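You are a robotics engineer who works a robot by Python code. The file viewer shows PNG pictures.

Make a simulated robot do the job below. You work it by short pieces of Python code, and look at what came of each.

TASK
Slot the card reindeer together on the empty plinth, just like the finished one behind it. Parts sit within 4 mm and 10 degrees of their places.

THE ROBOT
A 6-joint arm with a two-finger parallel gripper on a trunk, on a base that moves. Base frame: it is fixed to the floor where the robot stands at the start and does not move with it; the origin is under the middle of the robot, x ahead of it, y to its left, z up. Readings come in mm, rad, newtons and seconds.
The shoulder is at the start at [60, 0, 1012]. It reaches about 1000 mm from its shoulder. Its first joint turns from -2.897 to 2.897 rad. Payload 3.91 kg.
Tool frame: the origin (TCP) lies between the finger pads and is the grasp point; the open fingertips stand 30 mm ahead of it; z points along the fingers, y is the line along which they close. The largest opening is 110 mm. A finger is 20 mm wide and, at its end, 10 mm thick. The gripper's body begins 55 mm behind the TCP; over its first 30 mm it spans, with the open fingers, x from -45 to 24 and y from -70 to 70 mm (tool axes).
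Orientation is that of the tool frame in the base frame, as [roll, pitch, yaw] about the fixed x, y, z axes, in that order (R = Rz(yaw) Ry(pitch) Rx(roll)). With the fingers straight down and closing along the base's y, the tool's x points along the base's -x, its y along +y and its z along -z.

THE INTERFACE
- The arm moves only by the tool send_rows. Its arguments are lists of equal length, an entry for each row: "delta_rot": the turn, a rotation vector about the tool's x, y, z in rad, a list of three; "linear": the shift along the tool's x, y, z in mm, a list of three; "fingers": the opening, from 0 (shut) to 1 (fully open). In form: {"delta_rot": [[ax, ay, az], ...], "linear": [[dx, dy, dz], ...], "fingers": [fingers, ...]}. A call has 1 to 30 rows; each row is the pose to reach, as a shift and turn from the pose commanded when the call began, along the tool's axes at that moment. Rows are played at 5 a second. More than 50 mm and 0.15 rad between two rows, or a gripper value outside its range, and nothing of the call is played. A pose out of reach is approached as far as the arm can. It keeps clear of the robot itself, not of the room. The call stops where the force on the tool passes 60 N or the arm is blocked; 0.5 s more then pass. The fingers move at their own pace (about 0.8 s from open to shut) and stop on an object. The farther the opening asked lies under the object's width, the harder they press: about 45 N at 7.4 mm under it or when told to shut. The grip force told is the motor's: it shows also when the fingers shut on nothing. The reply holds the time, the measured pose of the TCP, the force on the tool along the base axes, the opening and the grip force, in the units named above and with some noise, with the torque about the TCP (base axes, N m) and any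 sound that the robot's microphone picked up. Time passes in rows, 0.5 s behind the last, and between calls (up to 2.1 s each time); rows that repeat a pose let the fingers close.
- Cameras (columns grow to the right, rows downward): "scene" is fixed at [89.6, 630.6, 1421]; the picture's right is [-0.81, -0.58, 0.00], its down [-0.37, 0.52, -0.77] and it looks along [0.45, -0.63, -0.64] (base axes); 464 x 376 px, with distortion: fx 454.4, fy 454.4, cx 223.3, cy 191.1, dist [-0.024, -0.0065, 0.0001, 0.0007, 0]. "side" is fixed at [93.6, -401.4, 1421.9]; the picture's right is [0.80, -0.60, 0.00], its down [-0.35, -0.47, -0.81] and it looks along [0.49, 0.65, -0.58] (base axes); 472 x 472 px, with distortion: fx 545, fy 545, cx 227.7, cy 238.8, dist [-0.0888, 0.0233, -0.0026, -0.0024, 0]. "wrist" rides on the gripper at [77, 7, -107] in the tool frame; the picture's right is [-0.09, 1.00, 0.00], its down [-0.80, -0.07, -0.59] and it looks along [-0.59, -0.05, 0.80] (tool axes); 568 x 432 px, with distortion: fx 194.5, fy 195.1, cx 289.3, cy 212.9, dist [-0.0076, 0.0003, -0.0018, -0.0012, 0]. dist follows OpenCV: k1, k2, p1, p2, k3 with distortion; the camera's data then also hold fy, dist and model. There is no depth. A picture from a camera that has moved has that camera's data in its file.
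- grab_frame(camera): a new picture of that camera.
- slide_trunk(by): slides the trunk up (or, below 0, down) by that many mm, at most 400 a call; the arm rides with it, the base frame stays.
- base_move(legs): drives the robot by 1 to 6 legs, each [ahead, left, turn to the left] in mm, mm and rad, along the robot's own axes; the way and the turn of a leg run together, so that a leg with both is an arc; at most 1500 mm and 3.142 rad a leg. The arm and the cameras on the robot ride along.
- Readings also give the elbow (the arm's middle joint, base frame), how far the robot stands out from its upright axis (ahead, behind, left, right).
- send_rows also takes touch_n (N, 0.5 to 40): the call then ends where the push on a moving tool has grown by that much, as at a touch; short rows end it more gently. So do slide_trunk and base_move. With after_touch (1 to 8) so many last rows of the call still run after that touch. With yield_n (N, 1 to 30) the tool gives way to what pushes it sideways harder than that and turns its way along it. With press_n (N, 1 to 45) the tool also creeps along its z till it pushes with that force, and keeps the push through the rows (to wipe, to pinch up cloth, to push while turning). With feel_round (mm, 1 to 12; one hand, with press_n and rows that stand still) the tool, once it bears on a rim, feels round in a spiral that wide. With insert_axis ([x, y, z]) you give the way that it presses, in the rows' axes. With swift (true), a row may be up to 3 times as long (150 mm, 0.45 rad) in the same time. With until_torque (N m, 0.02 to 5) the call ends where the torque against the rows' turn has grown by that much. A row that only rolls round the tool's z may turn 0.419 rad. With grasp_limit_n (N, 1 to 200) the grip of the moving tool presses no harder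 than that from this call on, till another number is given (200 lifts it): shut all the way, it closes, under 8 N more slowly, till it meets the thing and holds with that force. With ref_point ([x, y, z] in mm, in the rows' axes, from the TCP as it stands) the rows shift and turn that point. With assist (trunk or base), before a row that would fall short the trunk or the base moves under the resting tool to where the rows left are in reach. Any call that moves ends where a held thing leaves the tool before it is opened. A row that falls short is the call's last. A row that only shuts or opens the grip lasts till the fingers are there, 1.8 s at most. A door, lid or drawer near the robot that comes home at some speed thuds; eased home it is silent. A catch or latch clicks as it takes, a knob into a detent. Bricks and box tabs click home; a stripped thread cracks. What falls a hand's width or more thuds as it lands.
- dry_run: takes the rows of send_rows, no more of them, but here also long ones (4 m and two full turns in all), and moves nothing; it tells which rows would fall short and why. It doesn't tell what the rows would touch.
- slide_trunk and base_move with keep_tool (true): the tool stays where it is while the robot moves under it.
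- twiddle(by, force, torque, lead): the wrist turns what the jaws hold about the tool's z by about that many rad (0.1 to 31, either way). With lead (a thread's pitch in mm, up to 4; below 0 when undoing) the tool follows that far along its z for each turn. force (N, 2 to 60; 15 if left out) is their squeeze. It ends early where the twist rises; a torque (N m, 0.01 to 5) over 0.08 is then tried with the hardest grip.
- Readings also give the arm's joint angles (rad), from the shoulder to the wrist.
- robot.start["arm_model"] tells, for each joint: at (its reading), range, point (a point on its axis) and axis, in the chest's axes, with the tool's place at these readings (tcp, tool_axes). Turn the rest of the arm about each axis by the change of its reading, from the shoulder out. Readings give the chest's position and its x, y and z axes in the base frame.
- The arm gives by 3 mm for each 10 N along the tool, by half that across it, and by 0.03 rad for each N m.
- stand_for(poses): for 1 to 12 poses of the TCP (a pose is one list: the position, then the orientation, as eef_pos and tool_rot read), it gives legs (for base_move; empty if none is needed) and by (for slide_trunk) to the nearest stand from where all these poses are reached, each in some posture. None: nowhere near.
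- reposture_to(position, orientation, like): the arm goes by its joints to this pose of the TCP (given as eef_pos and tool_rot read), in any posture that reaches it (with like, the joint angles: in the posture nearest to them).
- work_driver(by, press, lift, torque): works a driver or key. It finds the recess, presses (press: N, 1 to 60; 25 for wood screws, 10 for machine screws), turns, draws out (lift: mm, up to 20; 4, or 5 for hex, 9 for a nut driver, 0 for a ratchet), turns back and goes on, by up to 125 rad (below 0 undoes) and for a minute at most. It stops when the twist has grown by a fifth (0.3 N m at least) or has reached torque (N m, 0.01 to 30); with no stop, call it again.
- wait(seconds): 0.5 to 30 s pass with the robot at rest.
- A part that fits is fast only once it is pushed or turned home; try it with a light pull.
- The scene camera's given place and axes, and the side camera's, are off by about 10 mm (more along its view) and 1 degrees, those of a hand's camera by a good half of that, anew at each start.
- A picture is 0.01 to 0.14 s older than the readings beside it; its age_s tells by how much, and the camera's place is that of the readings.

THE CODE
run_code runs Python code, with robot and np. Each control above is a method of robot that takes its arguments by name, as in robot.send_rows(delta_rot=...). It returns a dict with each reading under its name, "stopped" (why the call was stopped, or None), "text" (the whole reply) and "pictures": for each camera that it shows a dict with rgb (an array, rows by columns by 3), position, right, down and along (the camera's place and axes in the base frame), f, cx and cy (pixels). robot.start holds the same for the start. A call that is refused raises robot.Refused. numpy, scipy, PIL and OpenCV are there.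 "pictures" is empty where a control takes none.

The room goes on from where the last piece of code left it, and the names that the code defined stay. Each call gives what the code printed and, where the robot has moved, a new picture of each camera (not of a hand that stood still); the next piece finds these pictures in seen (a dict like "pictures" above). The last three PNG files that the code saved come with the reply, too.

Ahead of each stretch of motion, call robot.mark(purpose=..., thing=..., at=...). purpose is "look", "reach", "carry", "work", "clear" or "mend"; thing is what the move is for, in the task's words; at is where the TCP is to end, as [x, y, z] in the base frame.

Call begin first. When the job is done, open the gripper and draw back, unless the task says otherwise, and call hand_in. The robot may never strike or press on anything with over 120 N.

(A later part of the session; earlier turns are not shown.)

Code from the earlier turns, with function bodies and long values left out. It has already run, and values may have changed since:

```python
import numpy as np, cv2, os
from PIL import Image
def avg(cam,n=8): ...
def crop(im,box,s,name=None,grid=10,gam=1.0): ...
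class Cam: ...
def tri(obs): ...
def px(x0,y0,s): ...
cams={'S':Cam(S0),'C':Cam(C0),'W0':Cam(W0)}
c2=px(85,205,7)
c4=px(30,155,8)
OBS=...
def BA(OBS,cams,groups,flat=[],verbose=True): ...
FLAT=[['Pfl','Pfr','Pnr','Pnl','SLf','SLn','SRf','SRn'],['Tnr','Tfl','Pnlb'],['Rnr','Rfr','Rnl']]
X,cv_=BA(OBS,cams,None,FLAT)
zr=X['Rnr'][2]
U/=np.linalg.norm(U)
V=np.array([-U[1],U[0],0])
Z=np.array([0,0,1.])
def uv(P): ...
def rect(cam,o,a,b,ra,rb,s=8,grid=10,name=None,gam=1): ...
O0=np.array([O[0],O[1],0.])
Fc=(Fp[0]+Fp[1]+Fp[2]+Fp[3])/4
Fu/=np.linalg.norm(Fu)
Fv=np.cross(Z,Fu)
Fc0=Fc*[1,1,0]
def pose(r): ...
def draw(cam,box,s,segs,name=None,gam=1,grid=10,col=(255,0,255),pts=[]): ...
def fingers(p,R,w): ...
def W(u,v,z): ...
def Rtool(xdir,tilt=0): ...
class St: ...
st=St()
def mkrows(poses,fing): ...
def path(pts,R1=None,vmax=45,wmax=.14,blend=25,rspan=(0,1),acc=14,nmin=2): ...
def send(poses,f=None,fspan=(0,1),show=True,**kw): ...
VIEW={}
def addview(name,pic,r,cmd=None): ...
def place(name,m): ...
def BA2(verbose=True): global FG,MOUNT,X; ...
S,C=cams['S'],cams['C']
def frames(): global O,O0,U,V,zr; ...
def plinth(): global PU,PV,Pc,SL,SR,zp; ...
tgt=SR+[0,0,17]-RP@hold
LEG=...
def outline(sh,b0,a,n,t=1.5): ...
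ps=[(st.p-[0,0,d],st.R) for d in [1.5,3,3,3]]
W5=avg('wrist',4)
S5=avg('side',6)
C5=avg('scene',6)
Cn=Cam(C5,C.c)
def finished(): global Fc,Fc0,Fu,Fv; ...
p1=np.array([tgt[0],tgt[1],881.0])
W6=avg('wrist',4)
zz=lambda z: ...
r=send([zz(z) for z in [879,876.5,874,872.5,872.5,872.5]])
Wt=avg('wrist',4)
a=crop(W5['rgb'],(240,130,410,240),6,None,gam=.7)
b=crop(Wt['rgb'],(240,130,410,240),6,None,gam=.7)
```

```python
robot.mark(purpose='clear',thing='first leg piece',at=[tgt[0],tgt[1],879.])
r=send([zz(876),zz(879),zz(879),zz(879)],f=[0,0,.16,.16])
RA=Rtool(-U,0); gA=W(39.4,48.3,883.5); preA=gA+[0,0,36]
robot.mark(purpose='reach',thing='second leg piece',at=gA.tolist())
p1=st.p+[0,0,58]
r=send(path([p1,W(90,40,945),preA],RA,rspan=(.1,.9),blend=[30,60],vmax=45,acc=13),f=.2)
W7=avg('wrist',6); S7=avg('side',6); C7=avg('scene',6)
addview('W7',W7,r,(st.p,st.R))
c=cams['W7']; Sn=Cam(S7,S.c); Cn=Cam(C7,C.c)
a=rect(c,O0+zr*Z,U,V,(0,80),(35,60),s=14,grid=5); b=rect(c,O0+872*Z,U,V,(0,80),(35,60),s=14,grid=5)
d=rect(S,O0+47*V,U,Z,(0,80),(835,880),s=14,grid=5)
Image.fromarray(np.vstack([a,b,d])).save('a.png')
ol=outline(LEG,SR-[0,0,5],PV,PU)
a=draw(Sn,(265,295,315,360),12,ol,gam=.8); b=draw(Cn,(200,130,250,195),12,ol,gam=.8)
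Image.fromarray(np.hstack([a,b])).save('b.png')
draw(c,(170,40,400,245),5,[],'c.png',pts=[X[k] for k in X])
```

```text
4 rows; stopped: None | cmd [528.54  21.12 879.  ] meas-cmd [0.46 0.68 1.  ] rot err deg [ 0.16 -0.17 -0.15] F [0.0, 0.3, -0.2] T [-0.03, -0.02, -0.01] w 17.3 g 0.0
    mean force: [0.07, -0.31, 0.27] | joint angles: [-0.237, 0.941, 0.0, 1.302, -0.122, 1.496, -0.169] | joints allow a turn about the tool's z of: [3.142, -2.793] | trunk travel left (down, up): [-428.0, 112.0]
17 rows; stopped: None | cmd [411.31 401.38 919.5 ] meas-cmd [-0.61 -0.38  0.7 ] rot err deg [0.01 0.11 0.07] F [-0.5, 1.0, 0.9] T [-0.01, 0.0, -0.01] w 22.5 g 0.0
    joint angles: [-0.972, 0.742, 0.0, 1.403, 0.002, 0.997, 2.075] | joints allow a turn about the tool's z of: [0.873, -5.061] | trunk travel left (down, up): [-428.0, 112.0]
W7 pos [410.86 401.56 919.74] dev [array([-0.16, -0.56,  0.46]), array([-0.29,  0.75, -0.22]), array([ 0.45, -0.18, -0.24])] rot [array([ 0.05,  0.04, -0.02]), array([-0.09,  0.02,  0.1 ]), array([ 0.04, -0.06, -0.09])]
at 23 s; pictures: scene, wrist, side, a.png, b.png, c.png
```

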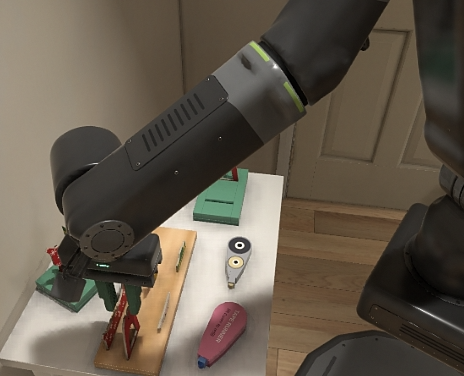

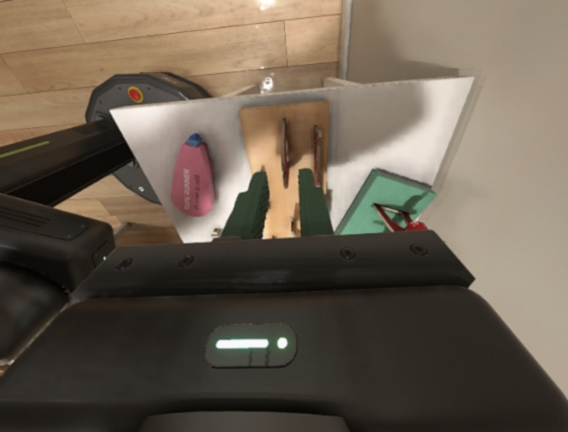

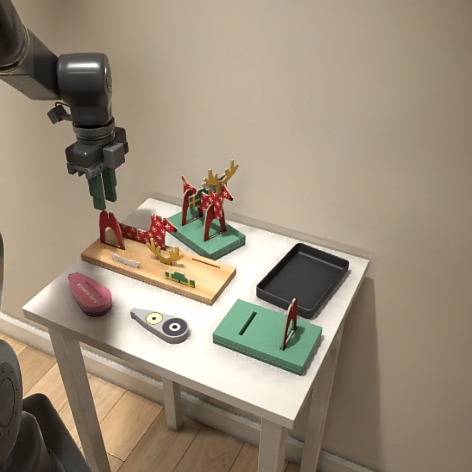

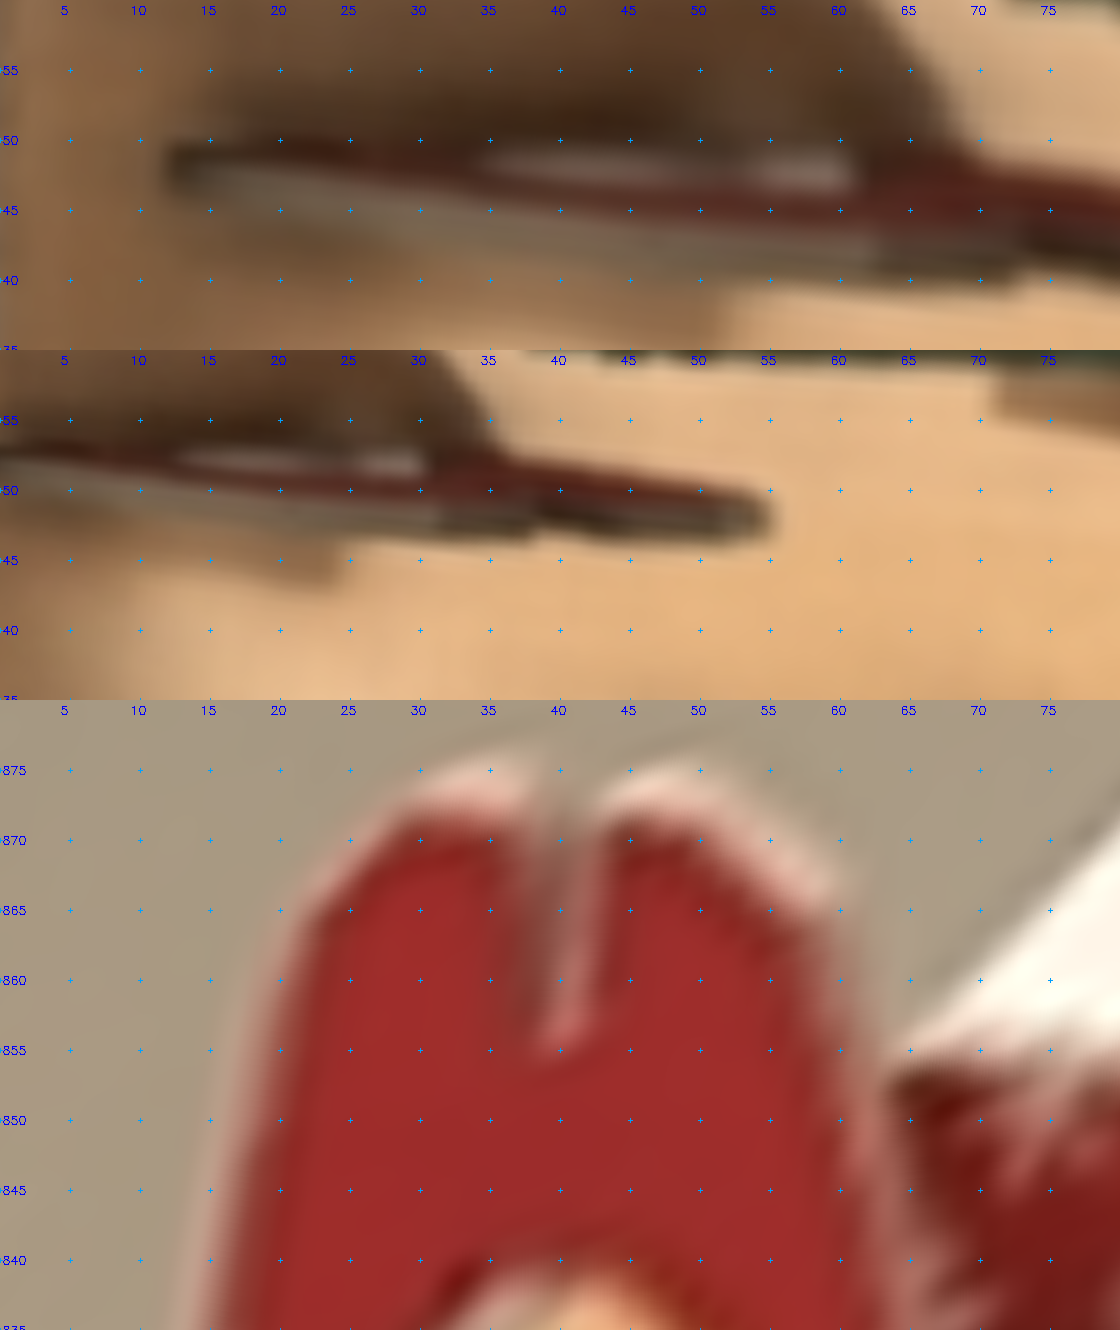

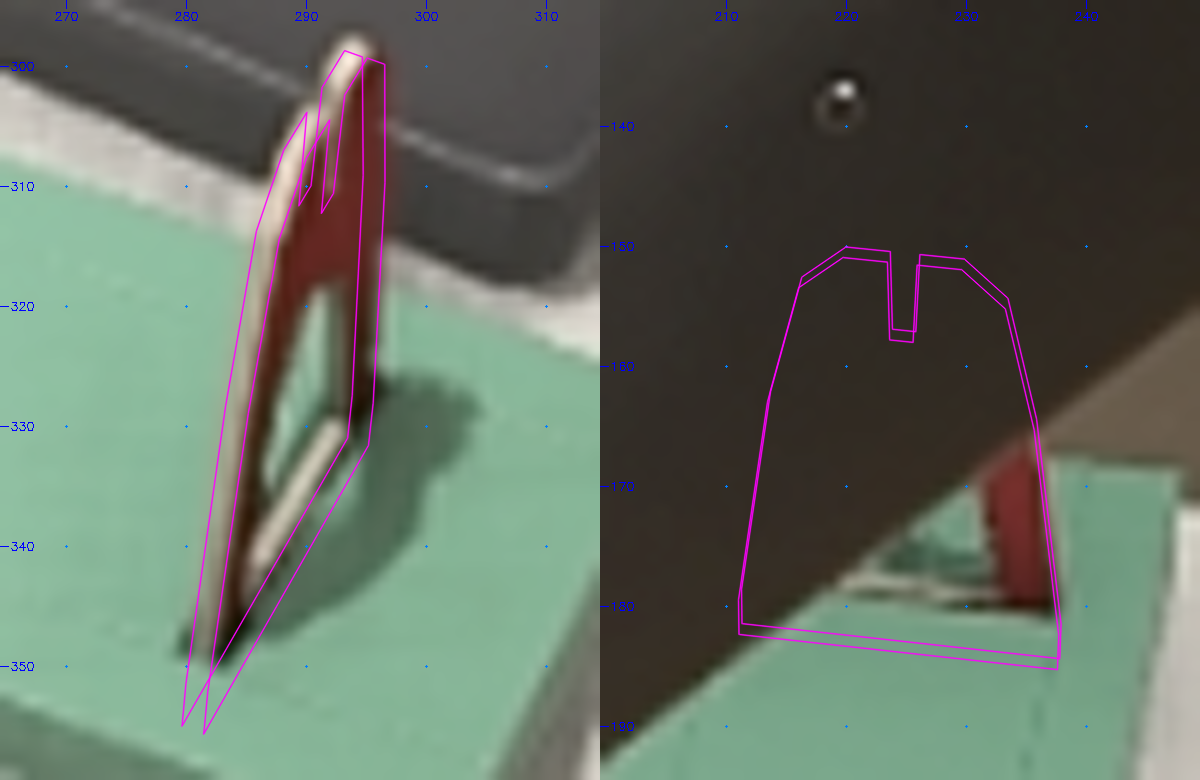

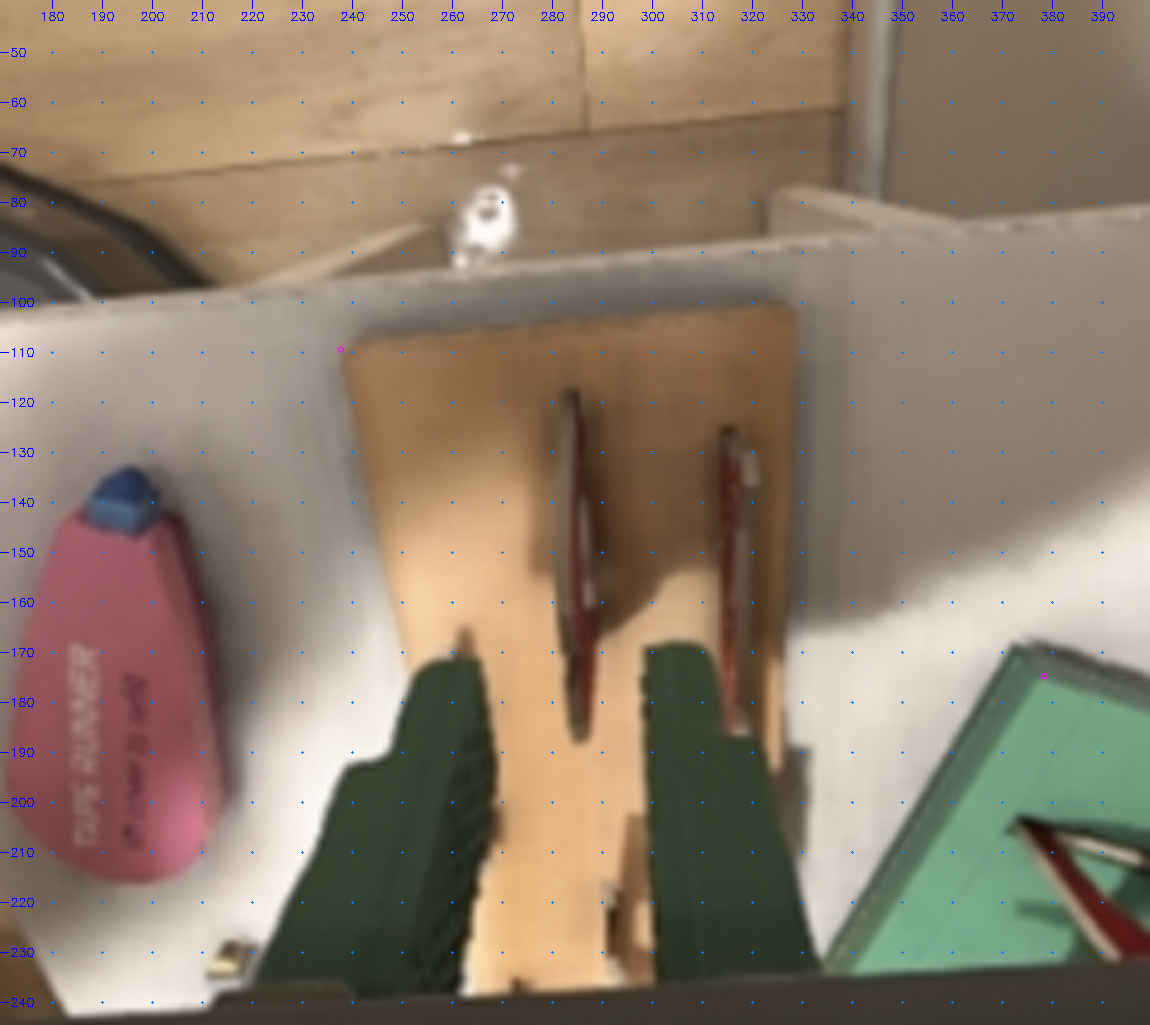

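```python
w10=px(170,40,5)
for k in ['W5','W6']: VIEW.pop(k,None)
OBS['Rnl']['W7']=w10(340,344); OBS['Fnl']['W7']=w10(1043,670)
OBS['Rfl']={'W7':w10(796,303),'C':c2(61,1099)}; FLAT[2].append('Rfl')
BA2(False); frames(); plinth()
for k in ['Rnl','Fnl','Rfl']: print(k,uv(X[k]),[cams[c].proj(X[k])-q for c,q in OBS[k].items()])
c=cams['W7']
a=rect(c,O0+zr*Z,U,V,(0,80),(35,60),s=14,grid=5,gam=.7); b=rect(c,O0+872*Z,U,V,(0,80),(35,60),s=14,grid=5,gam=.7)
d=rect(S,O0+46.5*V,U,Z,(0,80),(835,880),s=14,grid=5)
Image.fromarray(np.vstack([a,b,d])).save('a.png')
```

```text
S [-5.16  1.1  -1.2 ] [-0.53  0.08 -0.03] sd [2.06 1.96 1.78]
C [ 0.12 -5.84 14.37] [-1.75  0.37 -0.3 ] sd [2.91 3.03 1.85]
W [-7.81  4.84  2.73] [-0.16 -0.35 -0.51] sd [0.53 0.36 0.89]
finger [ 2.31  0.2  -0.73] cost 40.20410032072477 270
W0 [ 0.16 -0.21  0.05] [-0.07  0.05 -0.03]
W1 [0.05 0.03 0.3 ] [ 0.07 -0.06  0.05]
W2 [-0.04  0.14 -0.56] [-0.09 -0.01  0.06]
W3 [-0. -0. -0.] [ 0. -0. -0.]
W4 [-0.44  0.21 -0.13] [-0.02  0.   -0.04]
W7 [ 0.19 -0.13  0.24] [-0.   -0.01 -0.02]
[ 0.45 -0.89  0.  ] -63.414214291837375 [350.24 415.3  793.8 ]
plinth -63.82494748310604 [501.36  47.07 800.41] [501.59  46.9  800.41] -35.13574189081362 0.128504061306497 -0.1285040613064939
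Rnl [ -0.35   0.   793.78] [array([-0.15,  0.  ]), array([-0.33, -0.28]), array([-0.17, -0.01])]
Fnl [ 84.02 159.33 800.42] [array([-0.59,  0.17]), array([-0.18,  0.18]), array([-0.02,  0.03])]
Rfl [  0.07  96.54 793.8 ] [array([0.25, 0.09]), array([0.37, 0.32])]
at 23 s; pictures: a.png
```

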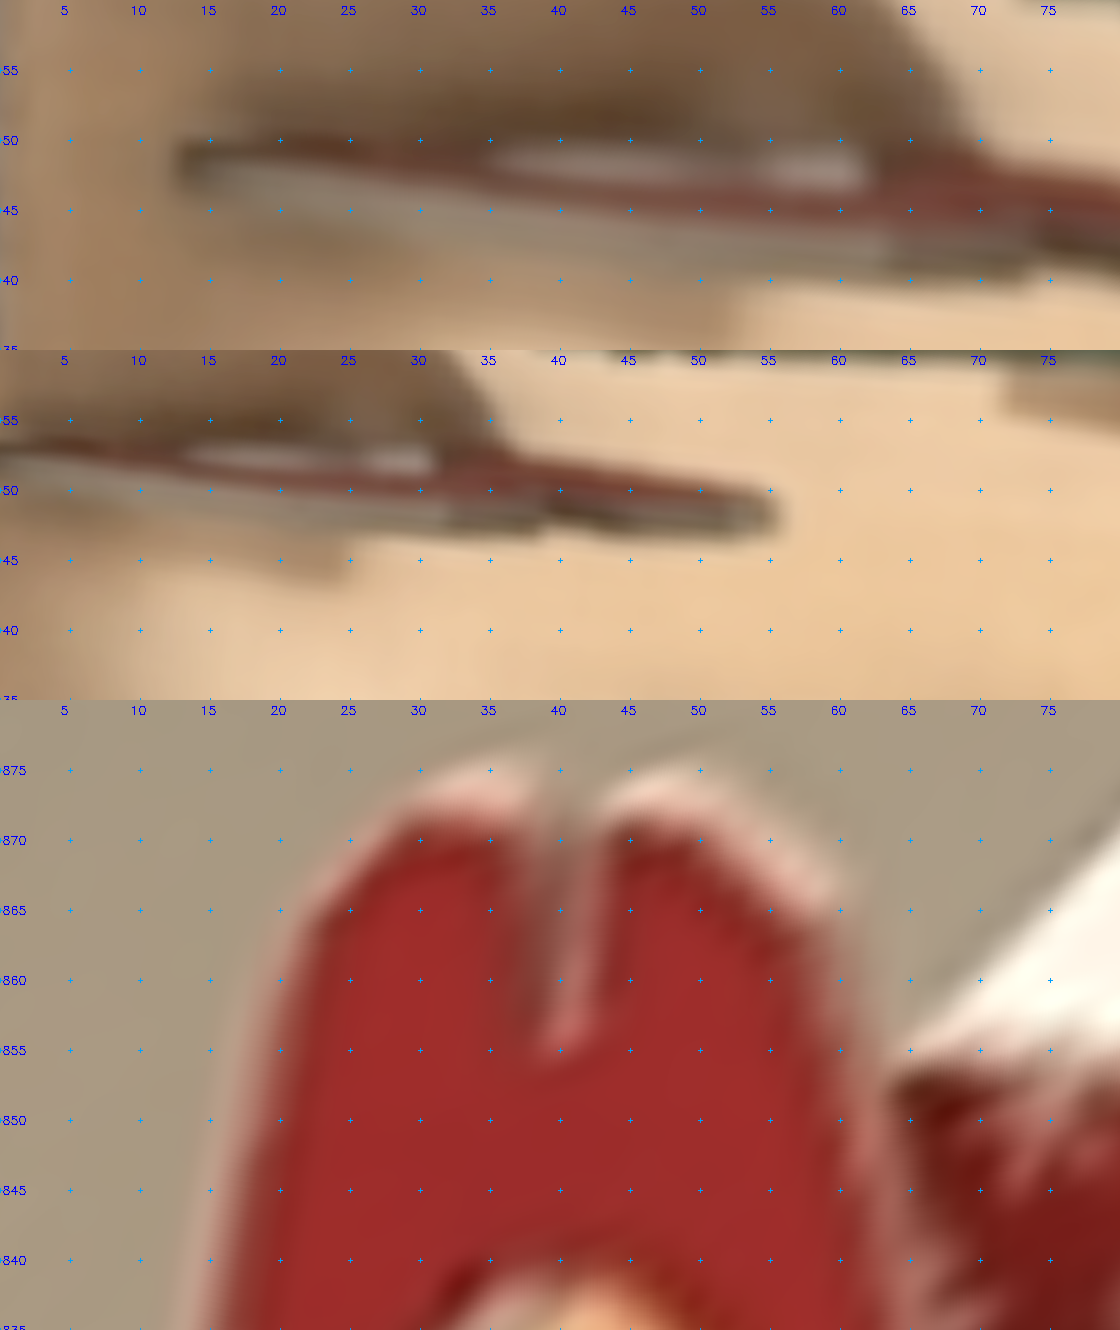

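```python
gA=W(40.7,48.0,883.5); RA=Rtool(-U,0)
robot.mark(purpose='reach',thing='second leg piece',at=gA.tolist())
ps=path([gA],RA,vmax=14,acc=7)
r=send(ps+[ps[-1]]*2,f=list(np.linspace(.2,.13,len(ps)))+[0,0])
W8=avg('wrist',4)
assert 1.5<r['width']<4
hold=st.R.T@(W(40.7,48,zr)-st.p); print(hold)
RP=Rtool(-PV,0); tgt=SL+[0,0,16]-RP@hold
robot.mark(purpose='carry',thing='second leg piece',at=(tgt-[0,0,21]).tolist())
ps=path([st.p+[0,0,76],tgt+[0,0,52],tgt],RP,rspan=(.15,.85),blend=[45,48],vmax=42,acc=12)
r=send(ps)
W9=avg('wrist',6); S9=avg('side',6); C9=avg('scene',6)
addview('W9',W9,r,(st.p,st.R))
Sn=Cam(S9,S.c); Cn=Cam(C9,C.c)
b0=st.p+st.R@hold
ol=outline(LEG,b0,PV,PU)
draw(Sn,(215,250,315,360),9,ol,'a.png',gam=.8)
rect(Cn,SL*[1,1,0]-1.5*PU,PV,Z,(-40,40),(790,870),s=12,grid=5,gam=.7,name='b.png')
draw(cams['W9'],(170,80,360,245),6,ol,'c.png',pts=[X[k] for k in X if k[0] in 'PS'],gam=.7)
```

```text
7 rows; stopped: None | cmd [411.37 400.38 883.5 ] meas-cmd [-0.57  1.52  0.6 ] rot err deg [-0.09  0.06  0.07] F [0.8, -0.3, -1.0] T [0.01, -0.01, 0.05] w 2.3 g 45.0
    mean force: [-0.43, -0.13, -0.18] | joint angles: [-0.974, 0.798, 0.0, 1.426, 0.0, 0.918, 2.079] | joints allow a turn about the tool's z of: [0.873, -5.061] | trunk travel left (down, up): [-428.0, 112.0]
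[ 0.   0.  89.7]
18 rows; stopped: None | cmd [485.97  78.66 906.11] meas-cmd [-0.07  0.54 -0.41] rot err deg [-0.26 -0.06  0.04] F [-0.6, 0.3, -0.4] T [-0.04, -0.01, -0.01] w 2.3 g 45.1
    joint angles: [-0.337, 0.597, 0.0, 1.735, -0.005, 0.81, -0.117] | joints allow a turn about the tool's z of: [3.142, -2.793] | trunk travel left (down, up): [-428.0, 112.0]
W9 pos [486.07  78.88 905.62] dev [array([-0.17,  0.32,  0.08]), array([ 0.26, -0.11, -0.57]), array([-0.09, -0.22,  0.49])] rot [array([-0.13, -0.01,  0.04]), array([-0.  , -0.04, -0.04]), array([ 0.13,  0.05, -0.  ])]
at 28 s; pictures: scene, wrist, side, a.png, b.png, c.png
```

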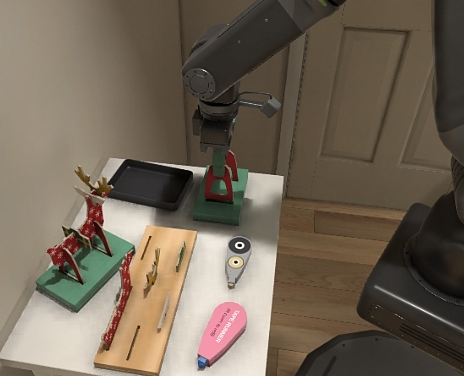

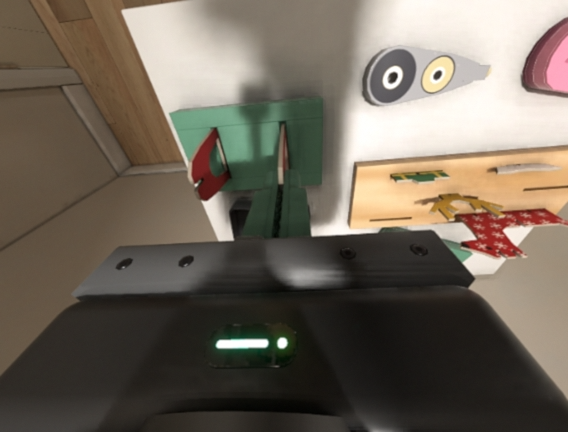

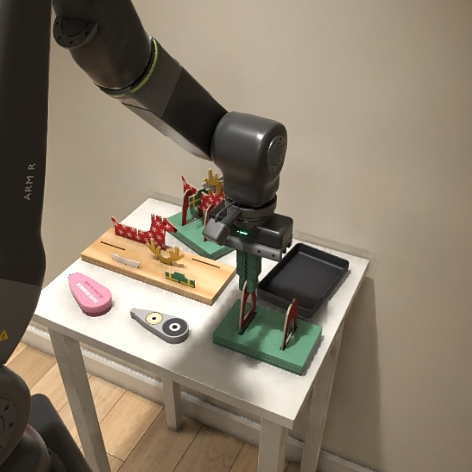

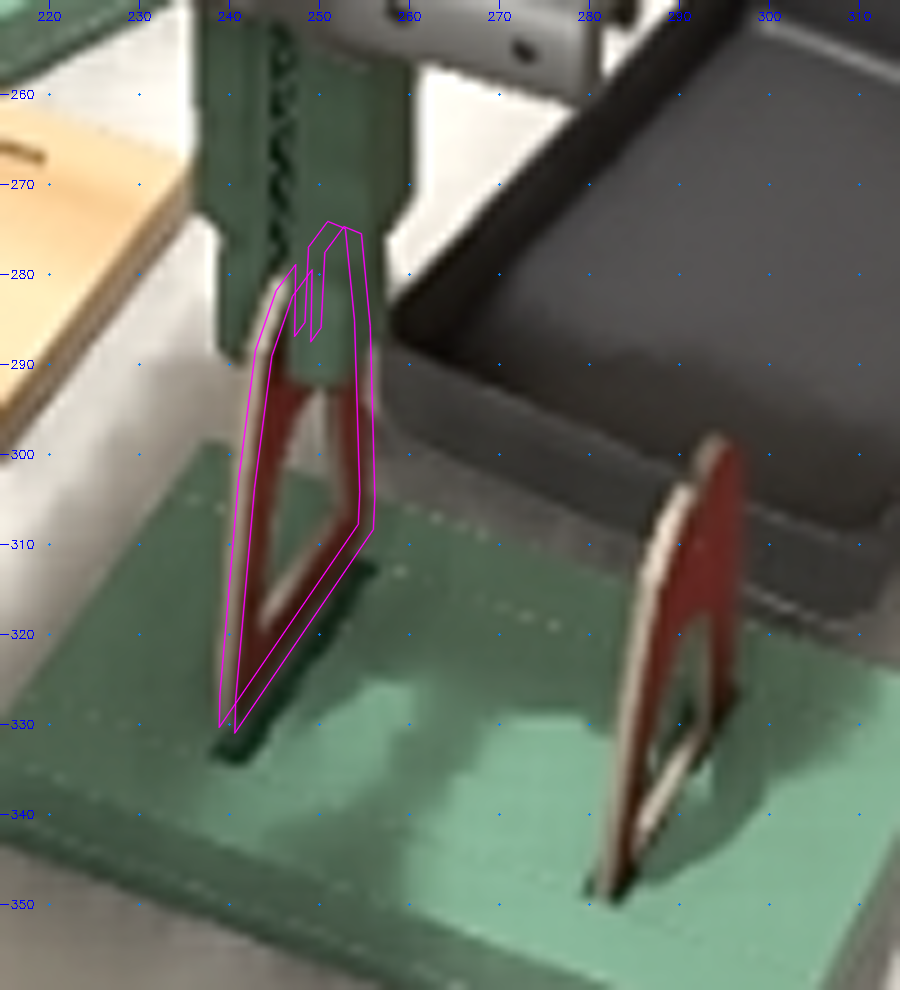

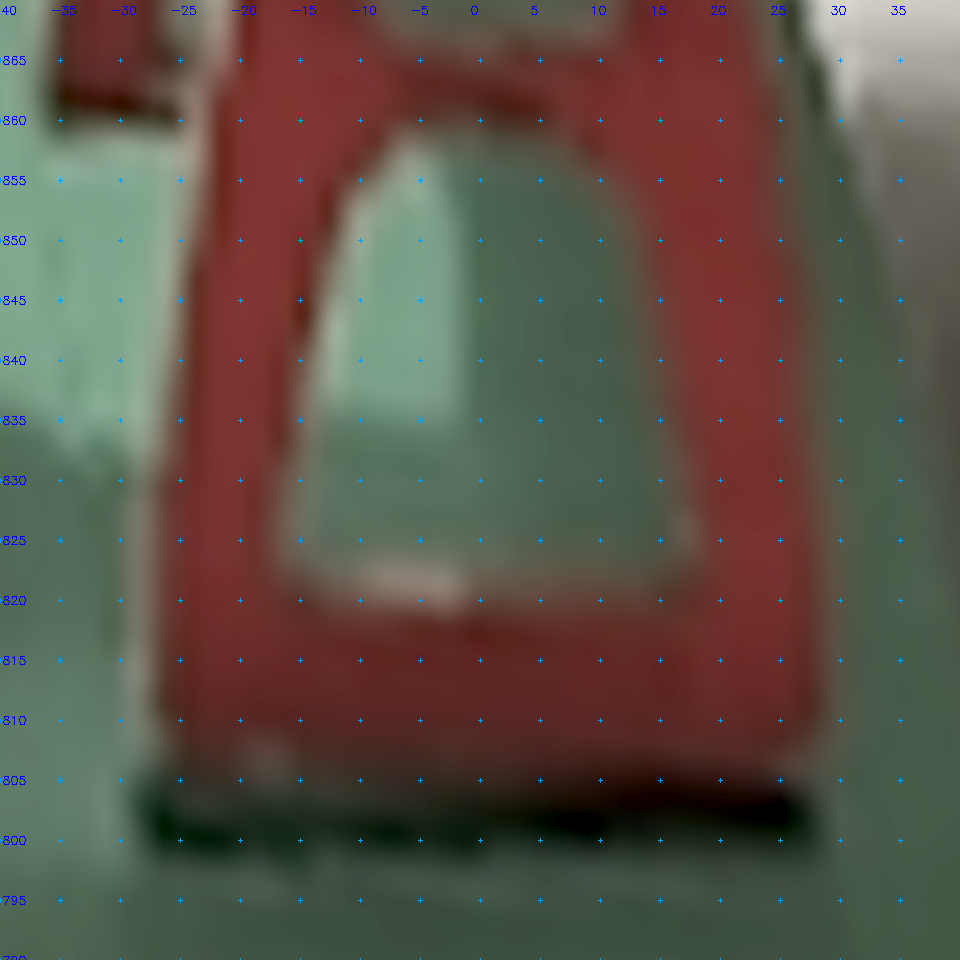

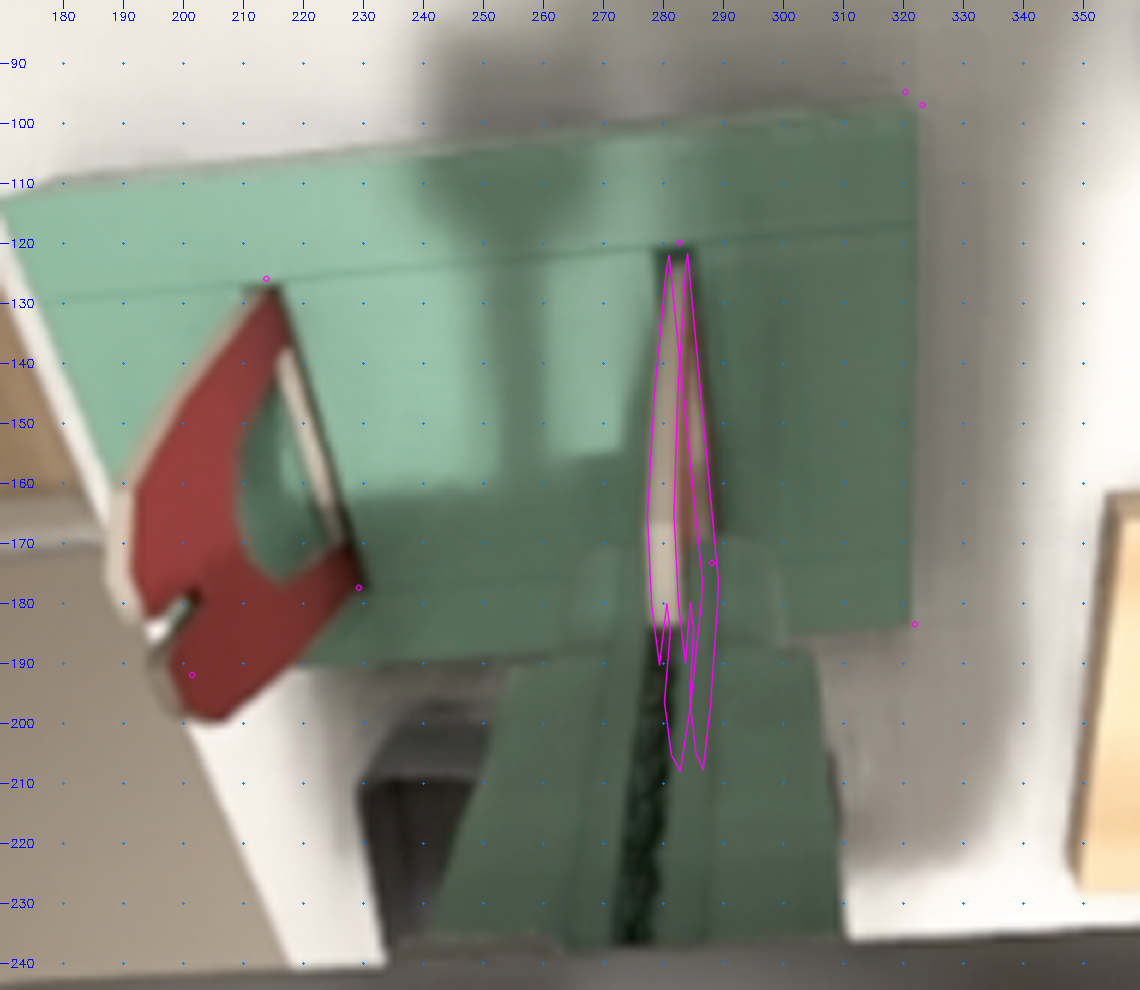

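```python
base=st.p-0.8*PV
robot.mark(purpose='carry',thing='second leg piece into the plinth slot',at=(base-[0,0,21]).tolist())
ps=[(base-[0,0,d],st.R) for d in [2,5.5,9,12,15,18,20.5,23,25,27]]
r=send(ps,touch_n=7)
st.p=np.array([base[0],base[1],r['eef_pos'][2]]); print(st.p)
W10=avg('wrist',4); C10=avg('scene',6); Cn=Cam(C10,C.c)
rect(Cn,SL*[1,1,0]-1.5*PU,PV,Z,(-40,40),(790,880),s=9,grid=5,gam=.7,name='b.png')
```

```text
10 rows; stopped: stopped in row 10: the force on the tool changed by as much as was asked; the commanded pose now lies on the row's line, as far along as the tool got | cmd [485.1  78.5 885.6] meas-cmd [0. 0. 0.] rot err deg [0.06 0.09 0.04] F [0.2, -0.3, 1.8] T [-0.01, -0.03, 0.01] w 2.3 g 45.2
    joint angles: [-0.33, 0.637, 0.0, 1.749, 0.003, 0.754, -0.129] | joints allow a turn about the tool's z of: [3.142, -2.793] | trunk travel left (down, up): [-428.0, 112.0] | stopped in row 10: the force on the tool changed by as much as was asked; the commanded pose now lies on the row's line, as far along as the tool got
[485.25  78.31 885.6 ]
at 31 s; pictures: scene, wrist, side, b.png
```

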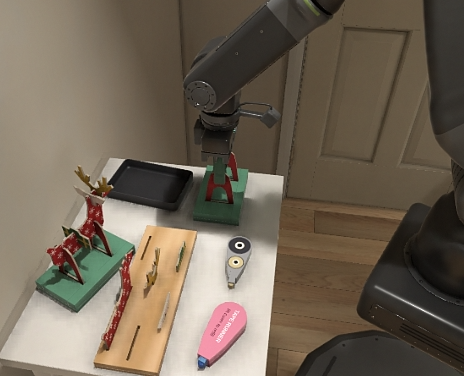

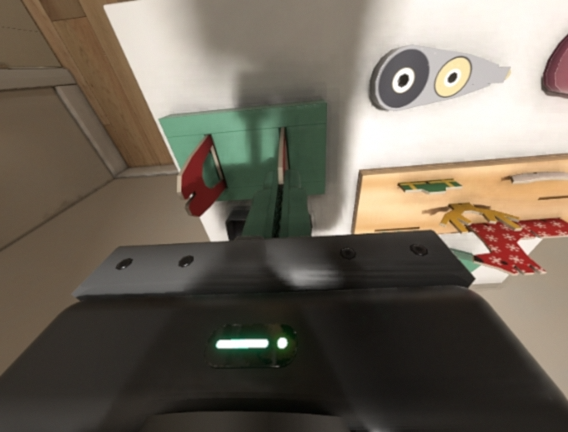

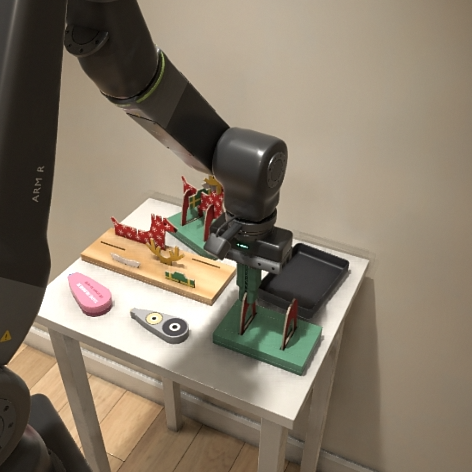

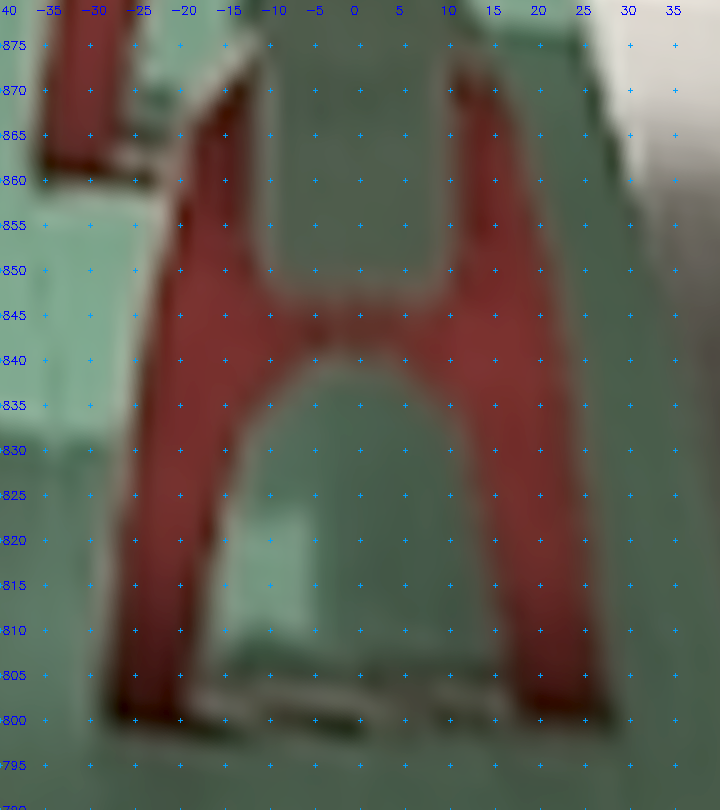

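```python
S10=avg('side',8); Sn=Cam(S10,S.c)
a=rect(Sn,O0+80.7*V,U,Z,(0,180),(780,885),s=7,grid=10,gam=.8)
b=rect(cams['W9'],O0+80.7*V,U,Z,(0,180),(780,885),s=7,grid=10,gam=.8)
Image.fromarray(np.vstack([a,b])).save('a.png')
finished()
a=rect(S,Fc0-1.5*Fv,Fu,Z,(-80,100),(830,940),s=7,gam=.7); b=rect(C,Fc0-1.5*Fv,Fu,Z,(-80,100),(830,940),s=7,gam=.7)
Image.fromarray(np.vstack([a,b])).save('b.png')
```

```text
[580.53 340.06 800.41] [ 0.07 -1.    0.  ] 174.59559511796934
at 31 s; pictures: a.png, b.png
```

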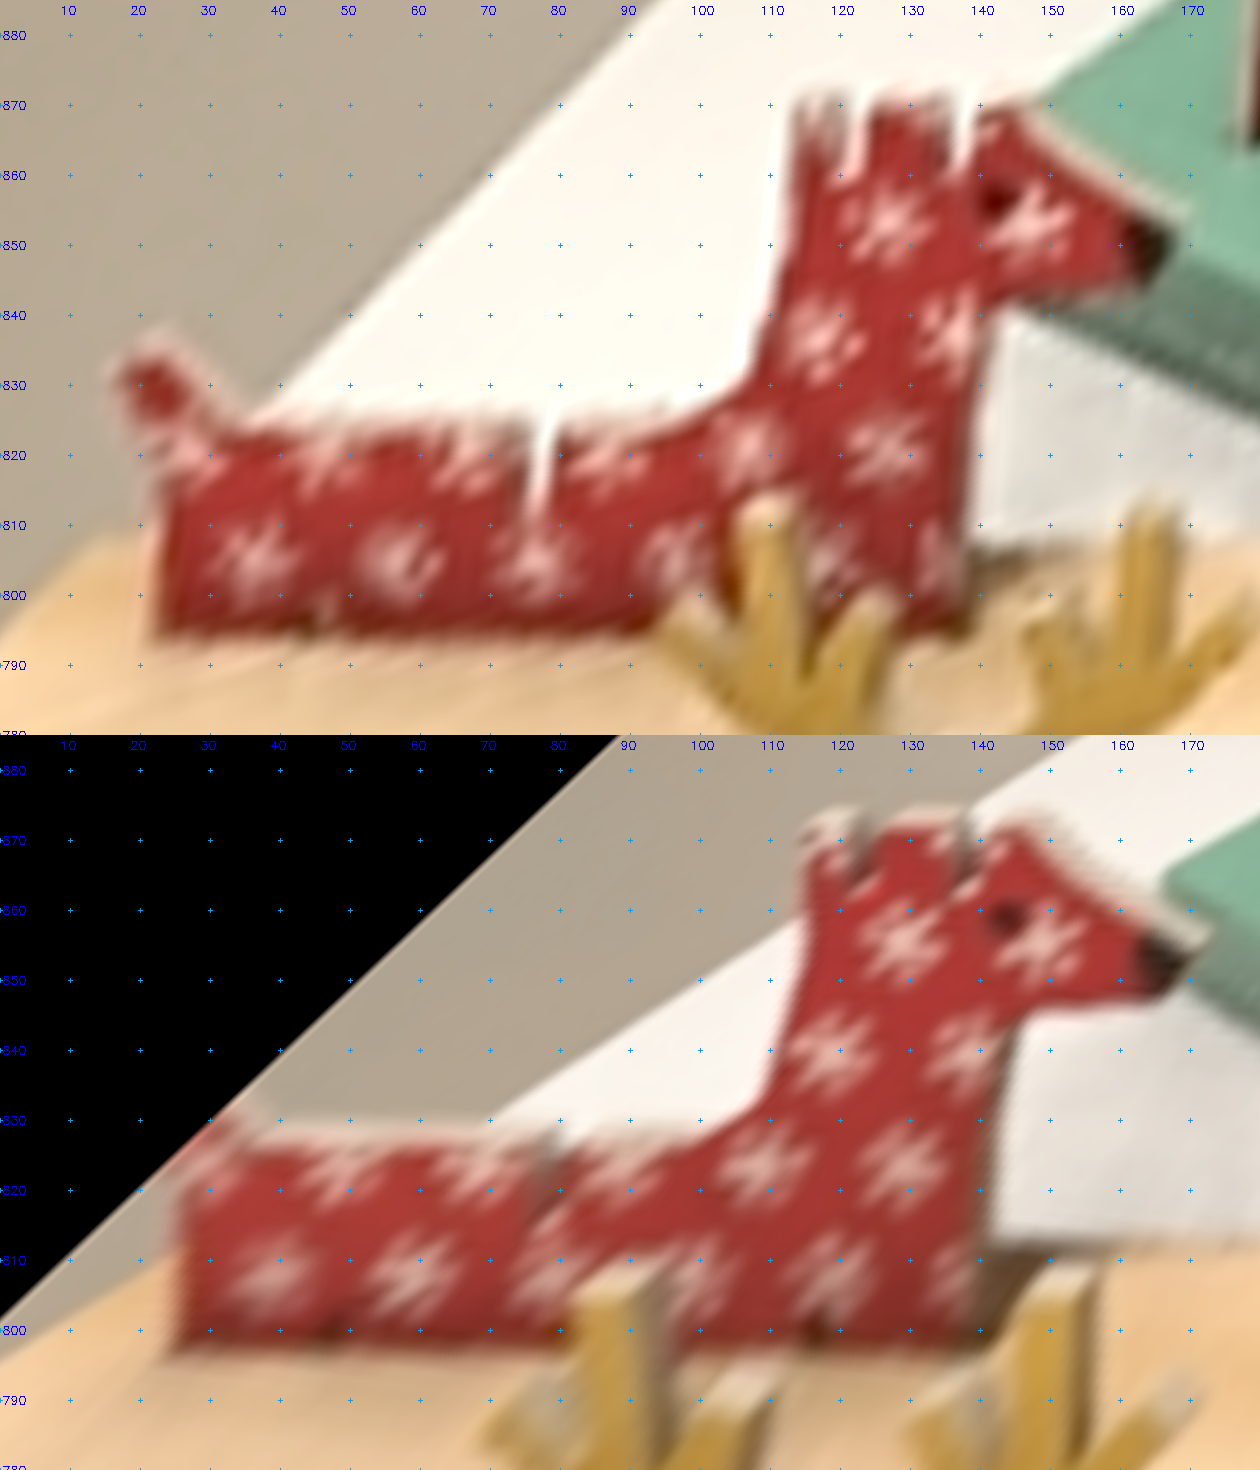

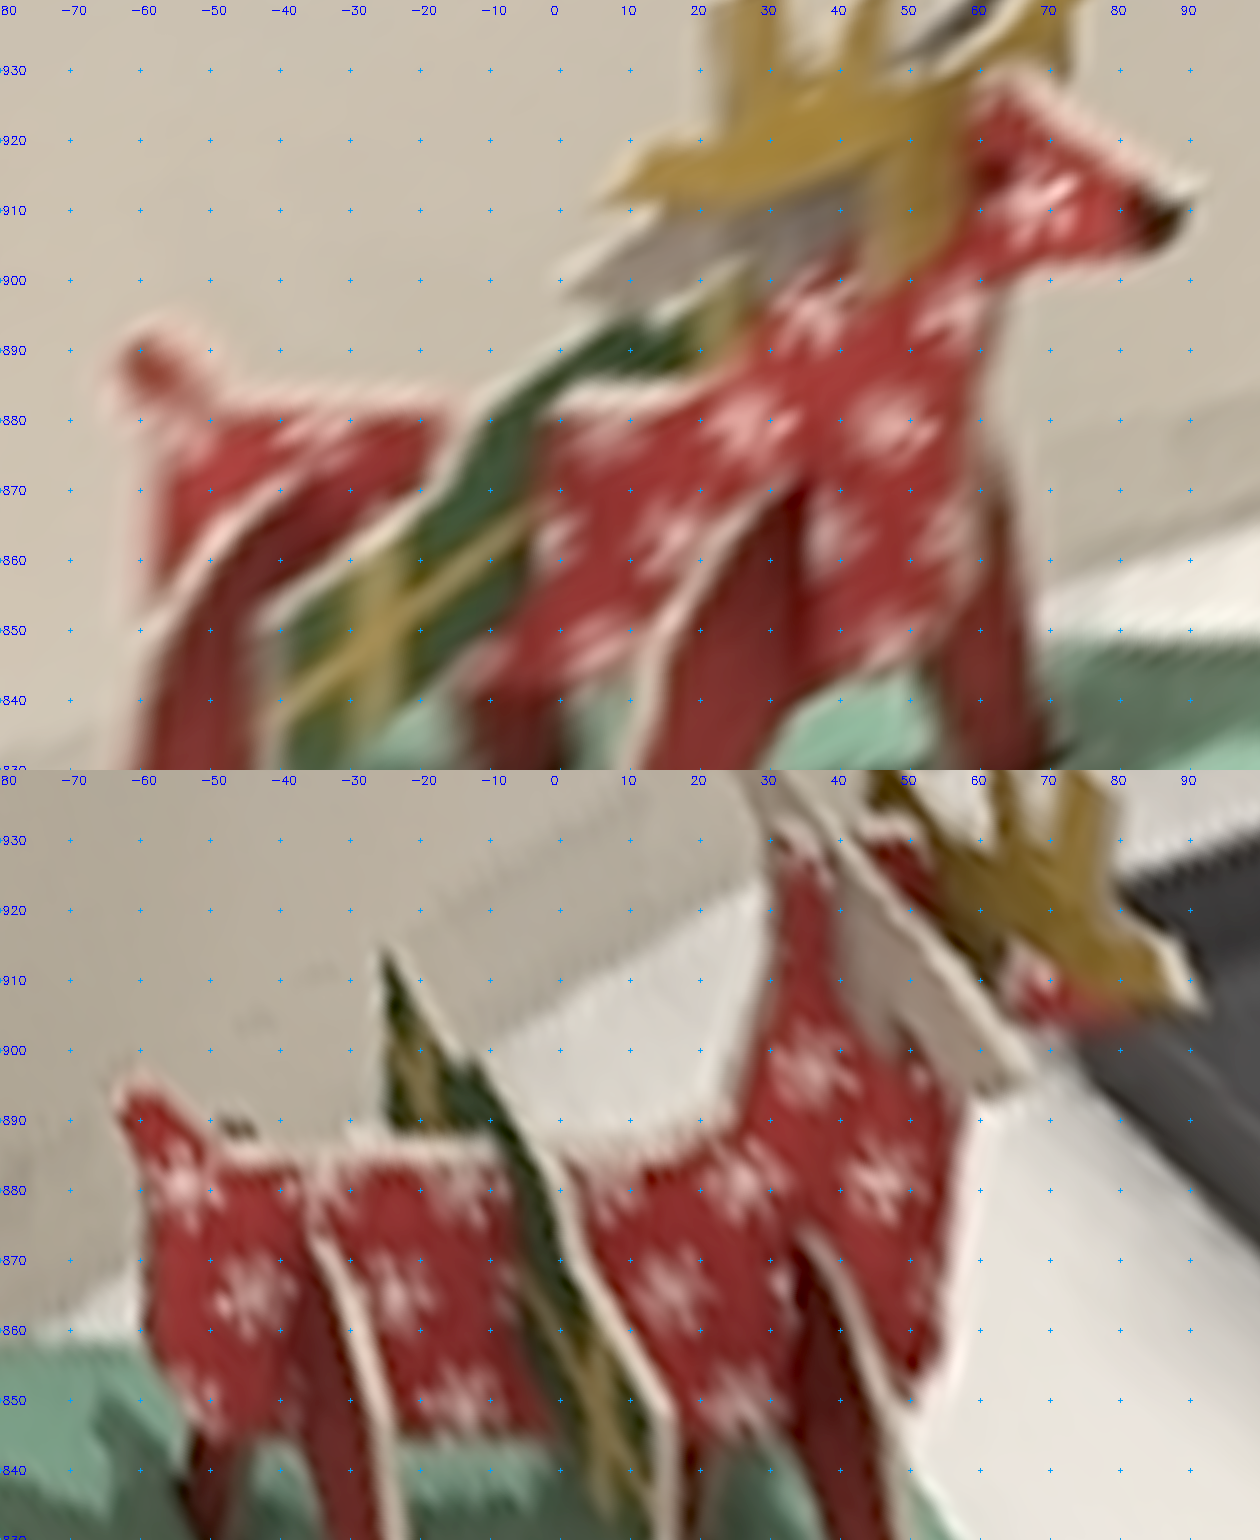

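```python
robot.mark(purpose='clear',thing='second leg piece',at=st.p.tolist())
r=send([(st.p,st.R)]*2,f=[.16,.16])
RA=Rtool(-U,0); gD=W(84,82.7,833.5); preD=gD+[0,0,36]
robot.mark(purpose='reach',thing='body of the card reindeer',at=gD.tolist())
r=send(path([st.p+[0,0,58],W(84,78,945),preD],RA,rspan=(.1,.8),blend=[30,50],vmax=45,acc=13),f=.2)
W11=avg('wrist',6); S11=avg('side',8); C11=avg('scene',6)
addview('W11',W11,r,(st.p,st.R))
c=cams['W11']; Sn=Cam(S11,S.c); Cn=Cam(C11,C.c)
a=rect(c,O0+zr*Z,U,V,(10,120),(70,95),s=11,grid=5,gam=.7); b=rect(c,O0+823.5*Z,U,V,(10,120),(70,95),s=11,grid=5,gam=.7)
Image.fromarray(np.vstack([a,b])).save('a.png')
ol=outline(LEG,SR-[0,0,4.3],PV,PU)+outline(LEG,SL-[0,0,4.3],PV,PU)
draw(Sn,(225,275,315,360),12,ol,'b.png',gam=.8)
draw(c,(170,20,440,245),4,[],'c.png',pts=[X[k] for k in X],gam=.8)
```

```text
2 rows; stopped: None | cmd [485.25  78.31 885.6 ] meas-cmd [-0.45 -1.91 -1.1 ] rot err deg [0.06 0.09 0.04] F [0.0, -0.1, 1.0] T [-0.04, 0.0, 0.01] w 17.1 g 0.1
    mean force: [0.0, 0.13, 0.66] | joint angles: [-0.33, 0.639, 0.0, 1.749, 0.003, 0.754, -0.129] | joints allow a turn about the tool's z of: [3.142, -2.793] | trunk travel left (down, up): [-428.0, 112.0]
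17 rows; stopped: None | cmd [461.78 377.19 869.5 ] meas-cmd [ 0.62  1.01 -0.7 ] rot err deg [-0.14 -0.24  0.18] F [-0.7, -0.4, -1.0] T [0.02, 0.02, 0.01] w 21.3 g 0.0
    joint angles: [-0.873, 0.852, 0.0, 1.374, -0.005, 0.915, 1.981] | joints allow a turn about the tool's z of: [1.047, -4.887] | trunk travel left (down, up): [-428.0, 112.0]
W11 pos [461.7  377.81 868.5 ] dev [array([0.7 , 0.39, 0.3 ]), array([-0.79,  0.22, -1.31]), array([ 0.09, -0.62,  1.  ])] rot [array([-0.01, -0.1 ,  0.04]), array([-0.12, -0.03,  0.11]), array([ 0.13,  0.13, -0.14])]
at 35 s; pictures: scene, wrist, side, a.png, b.png, c.png
```

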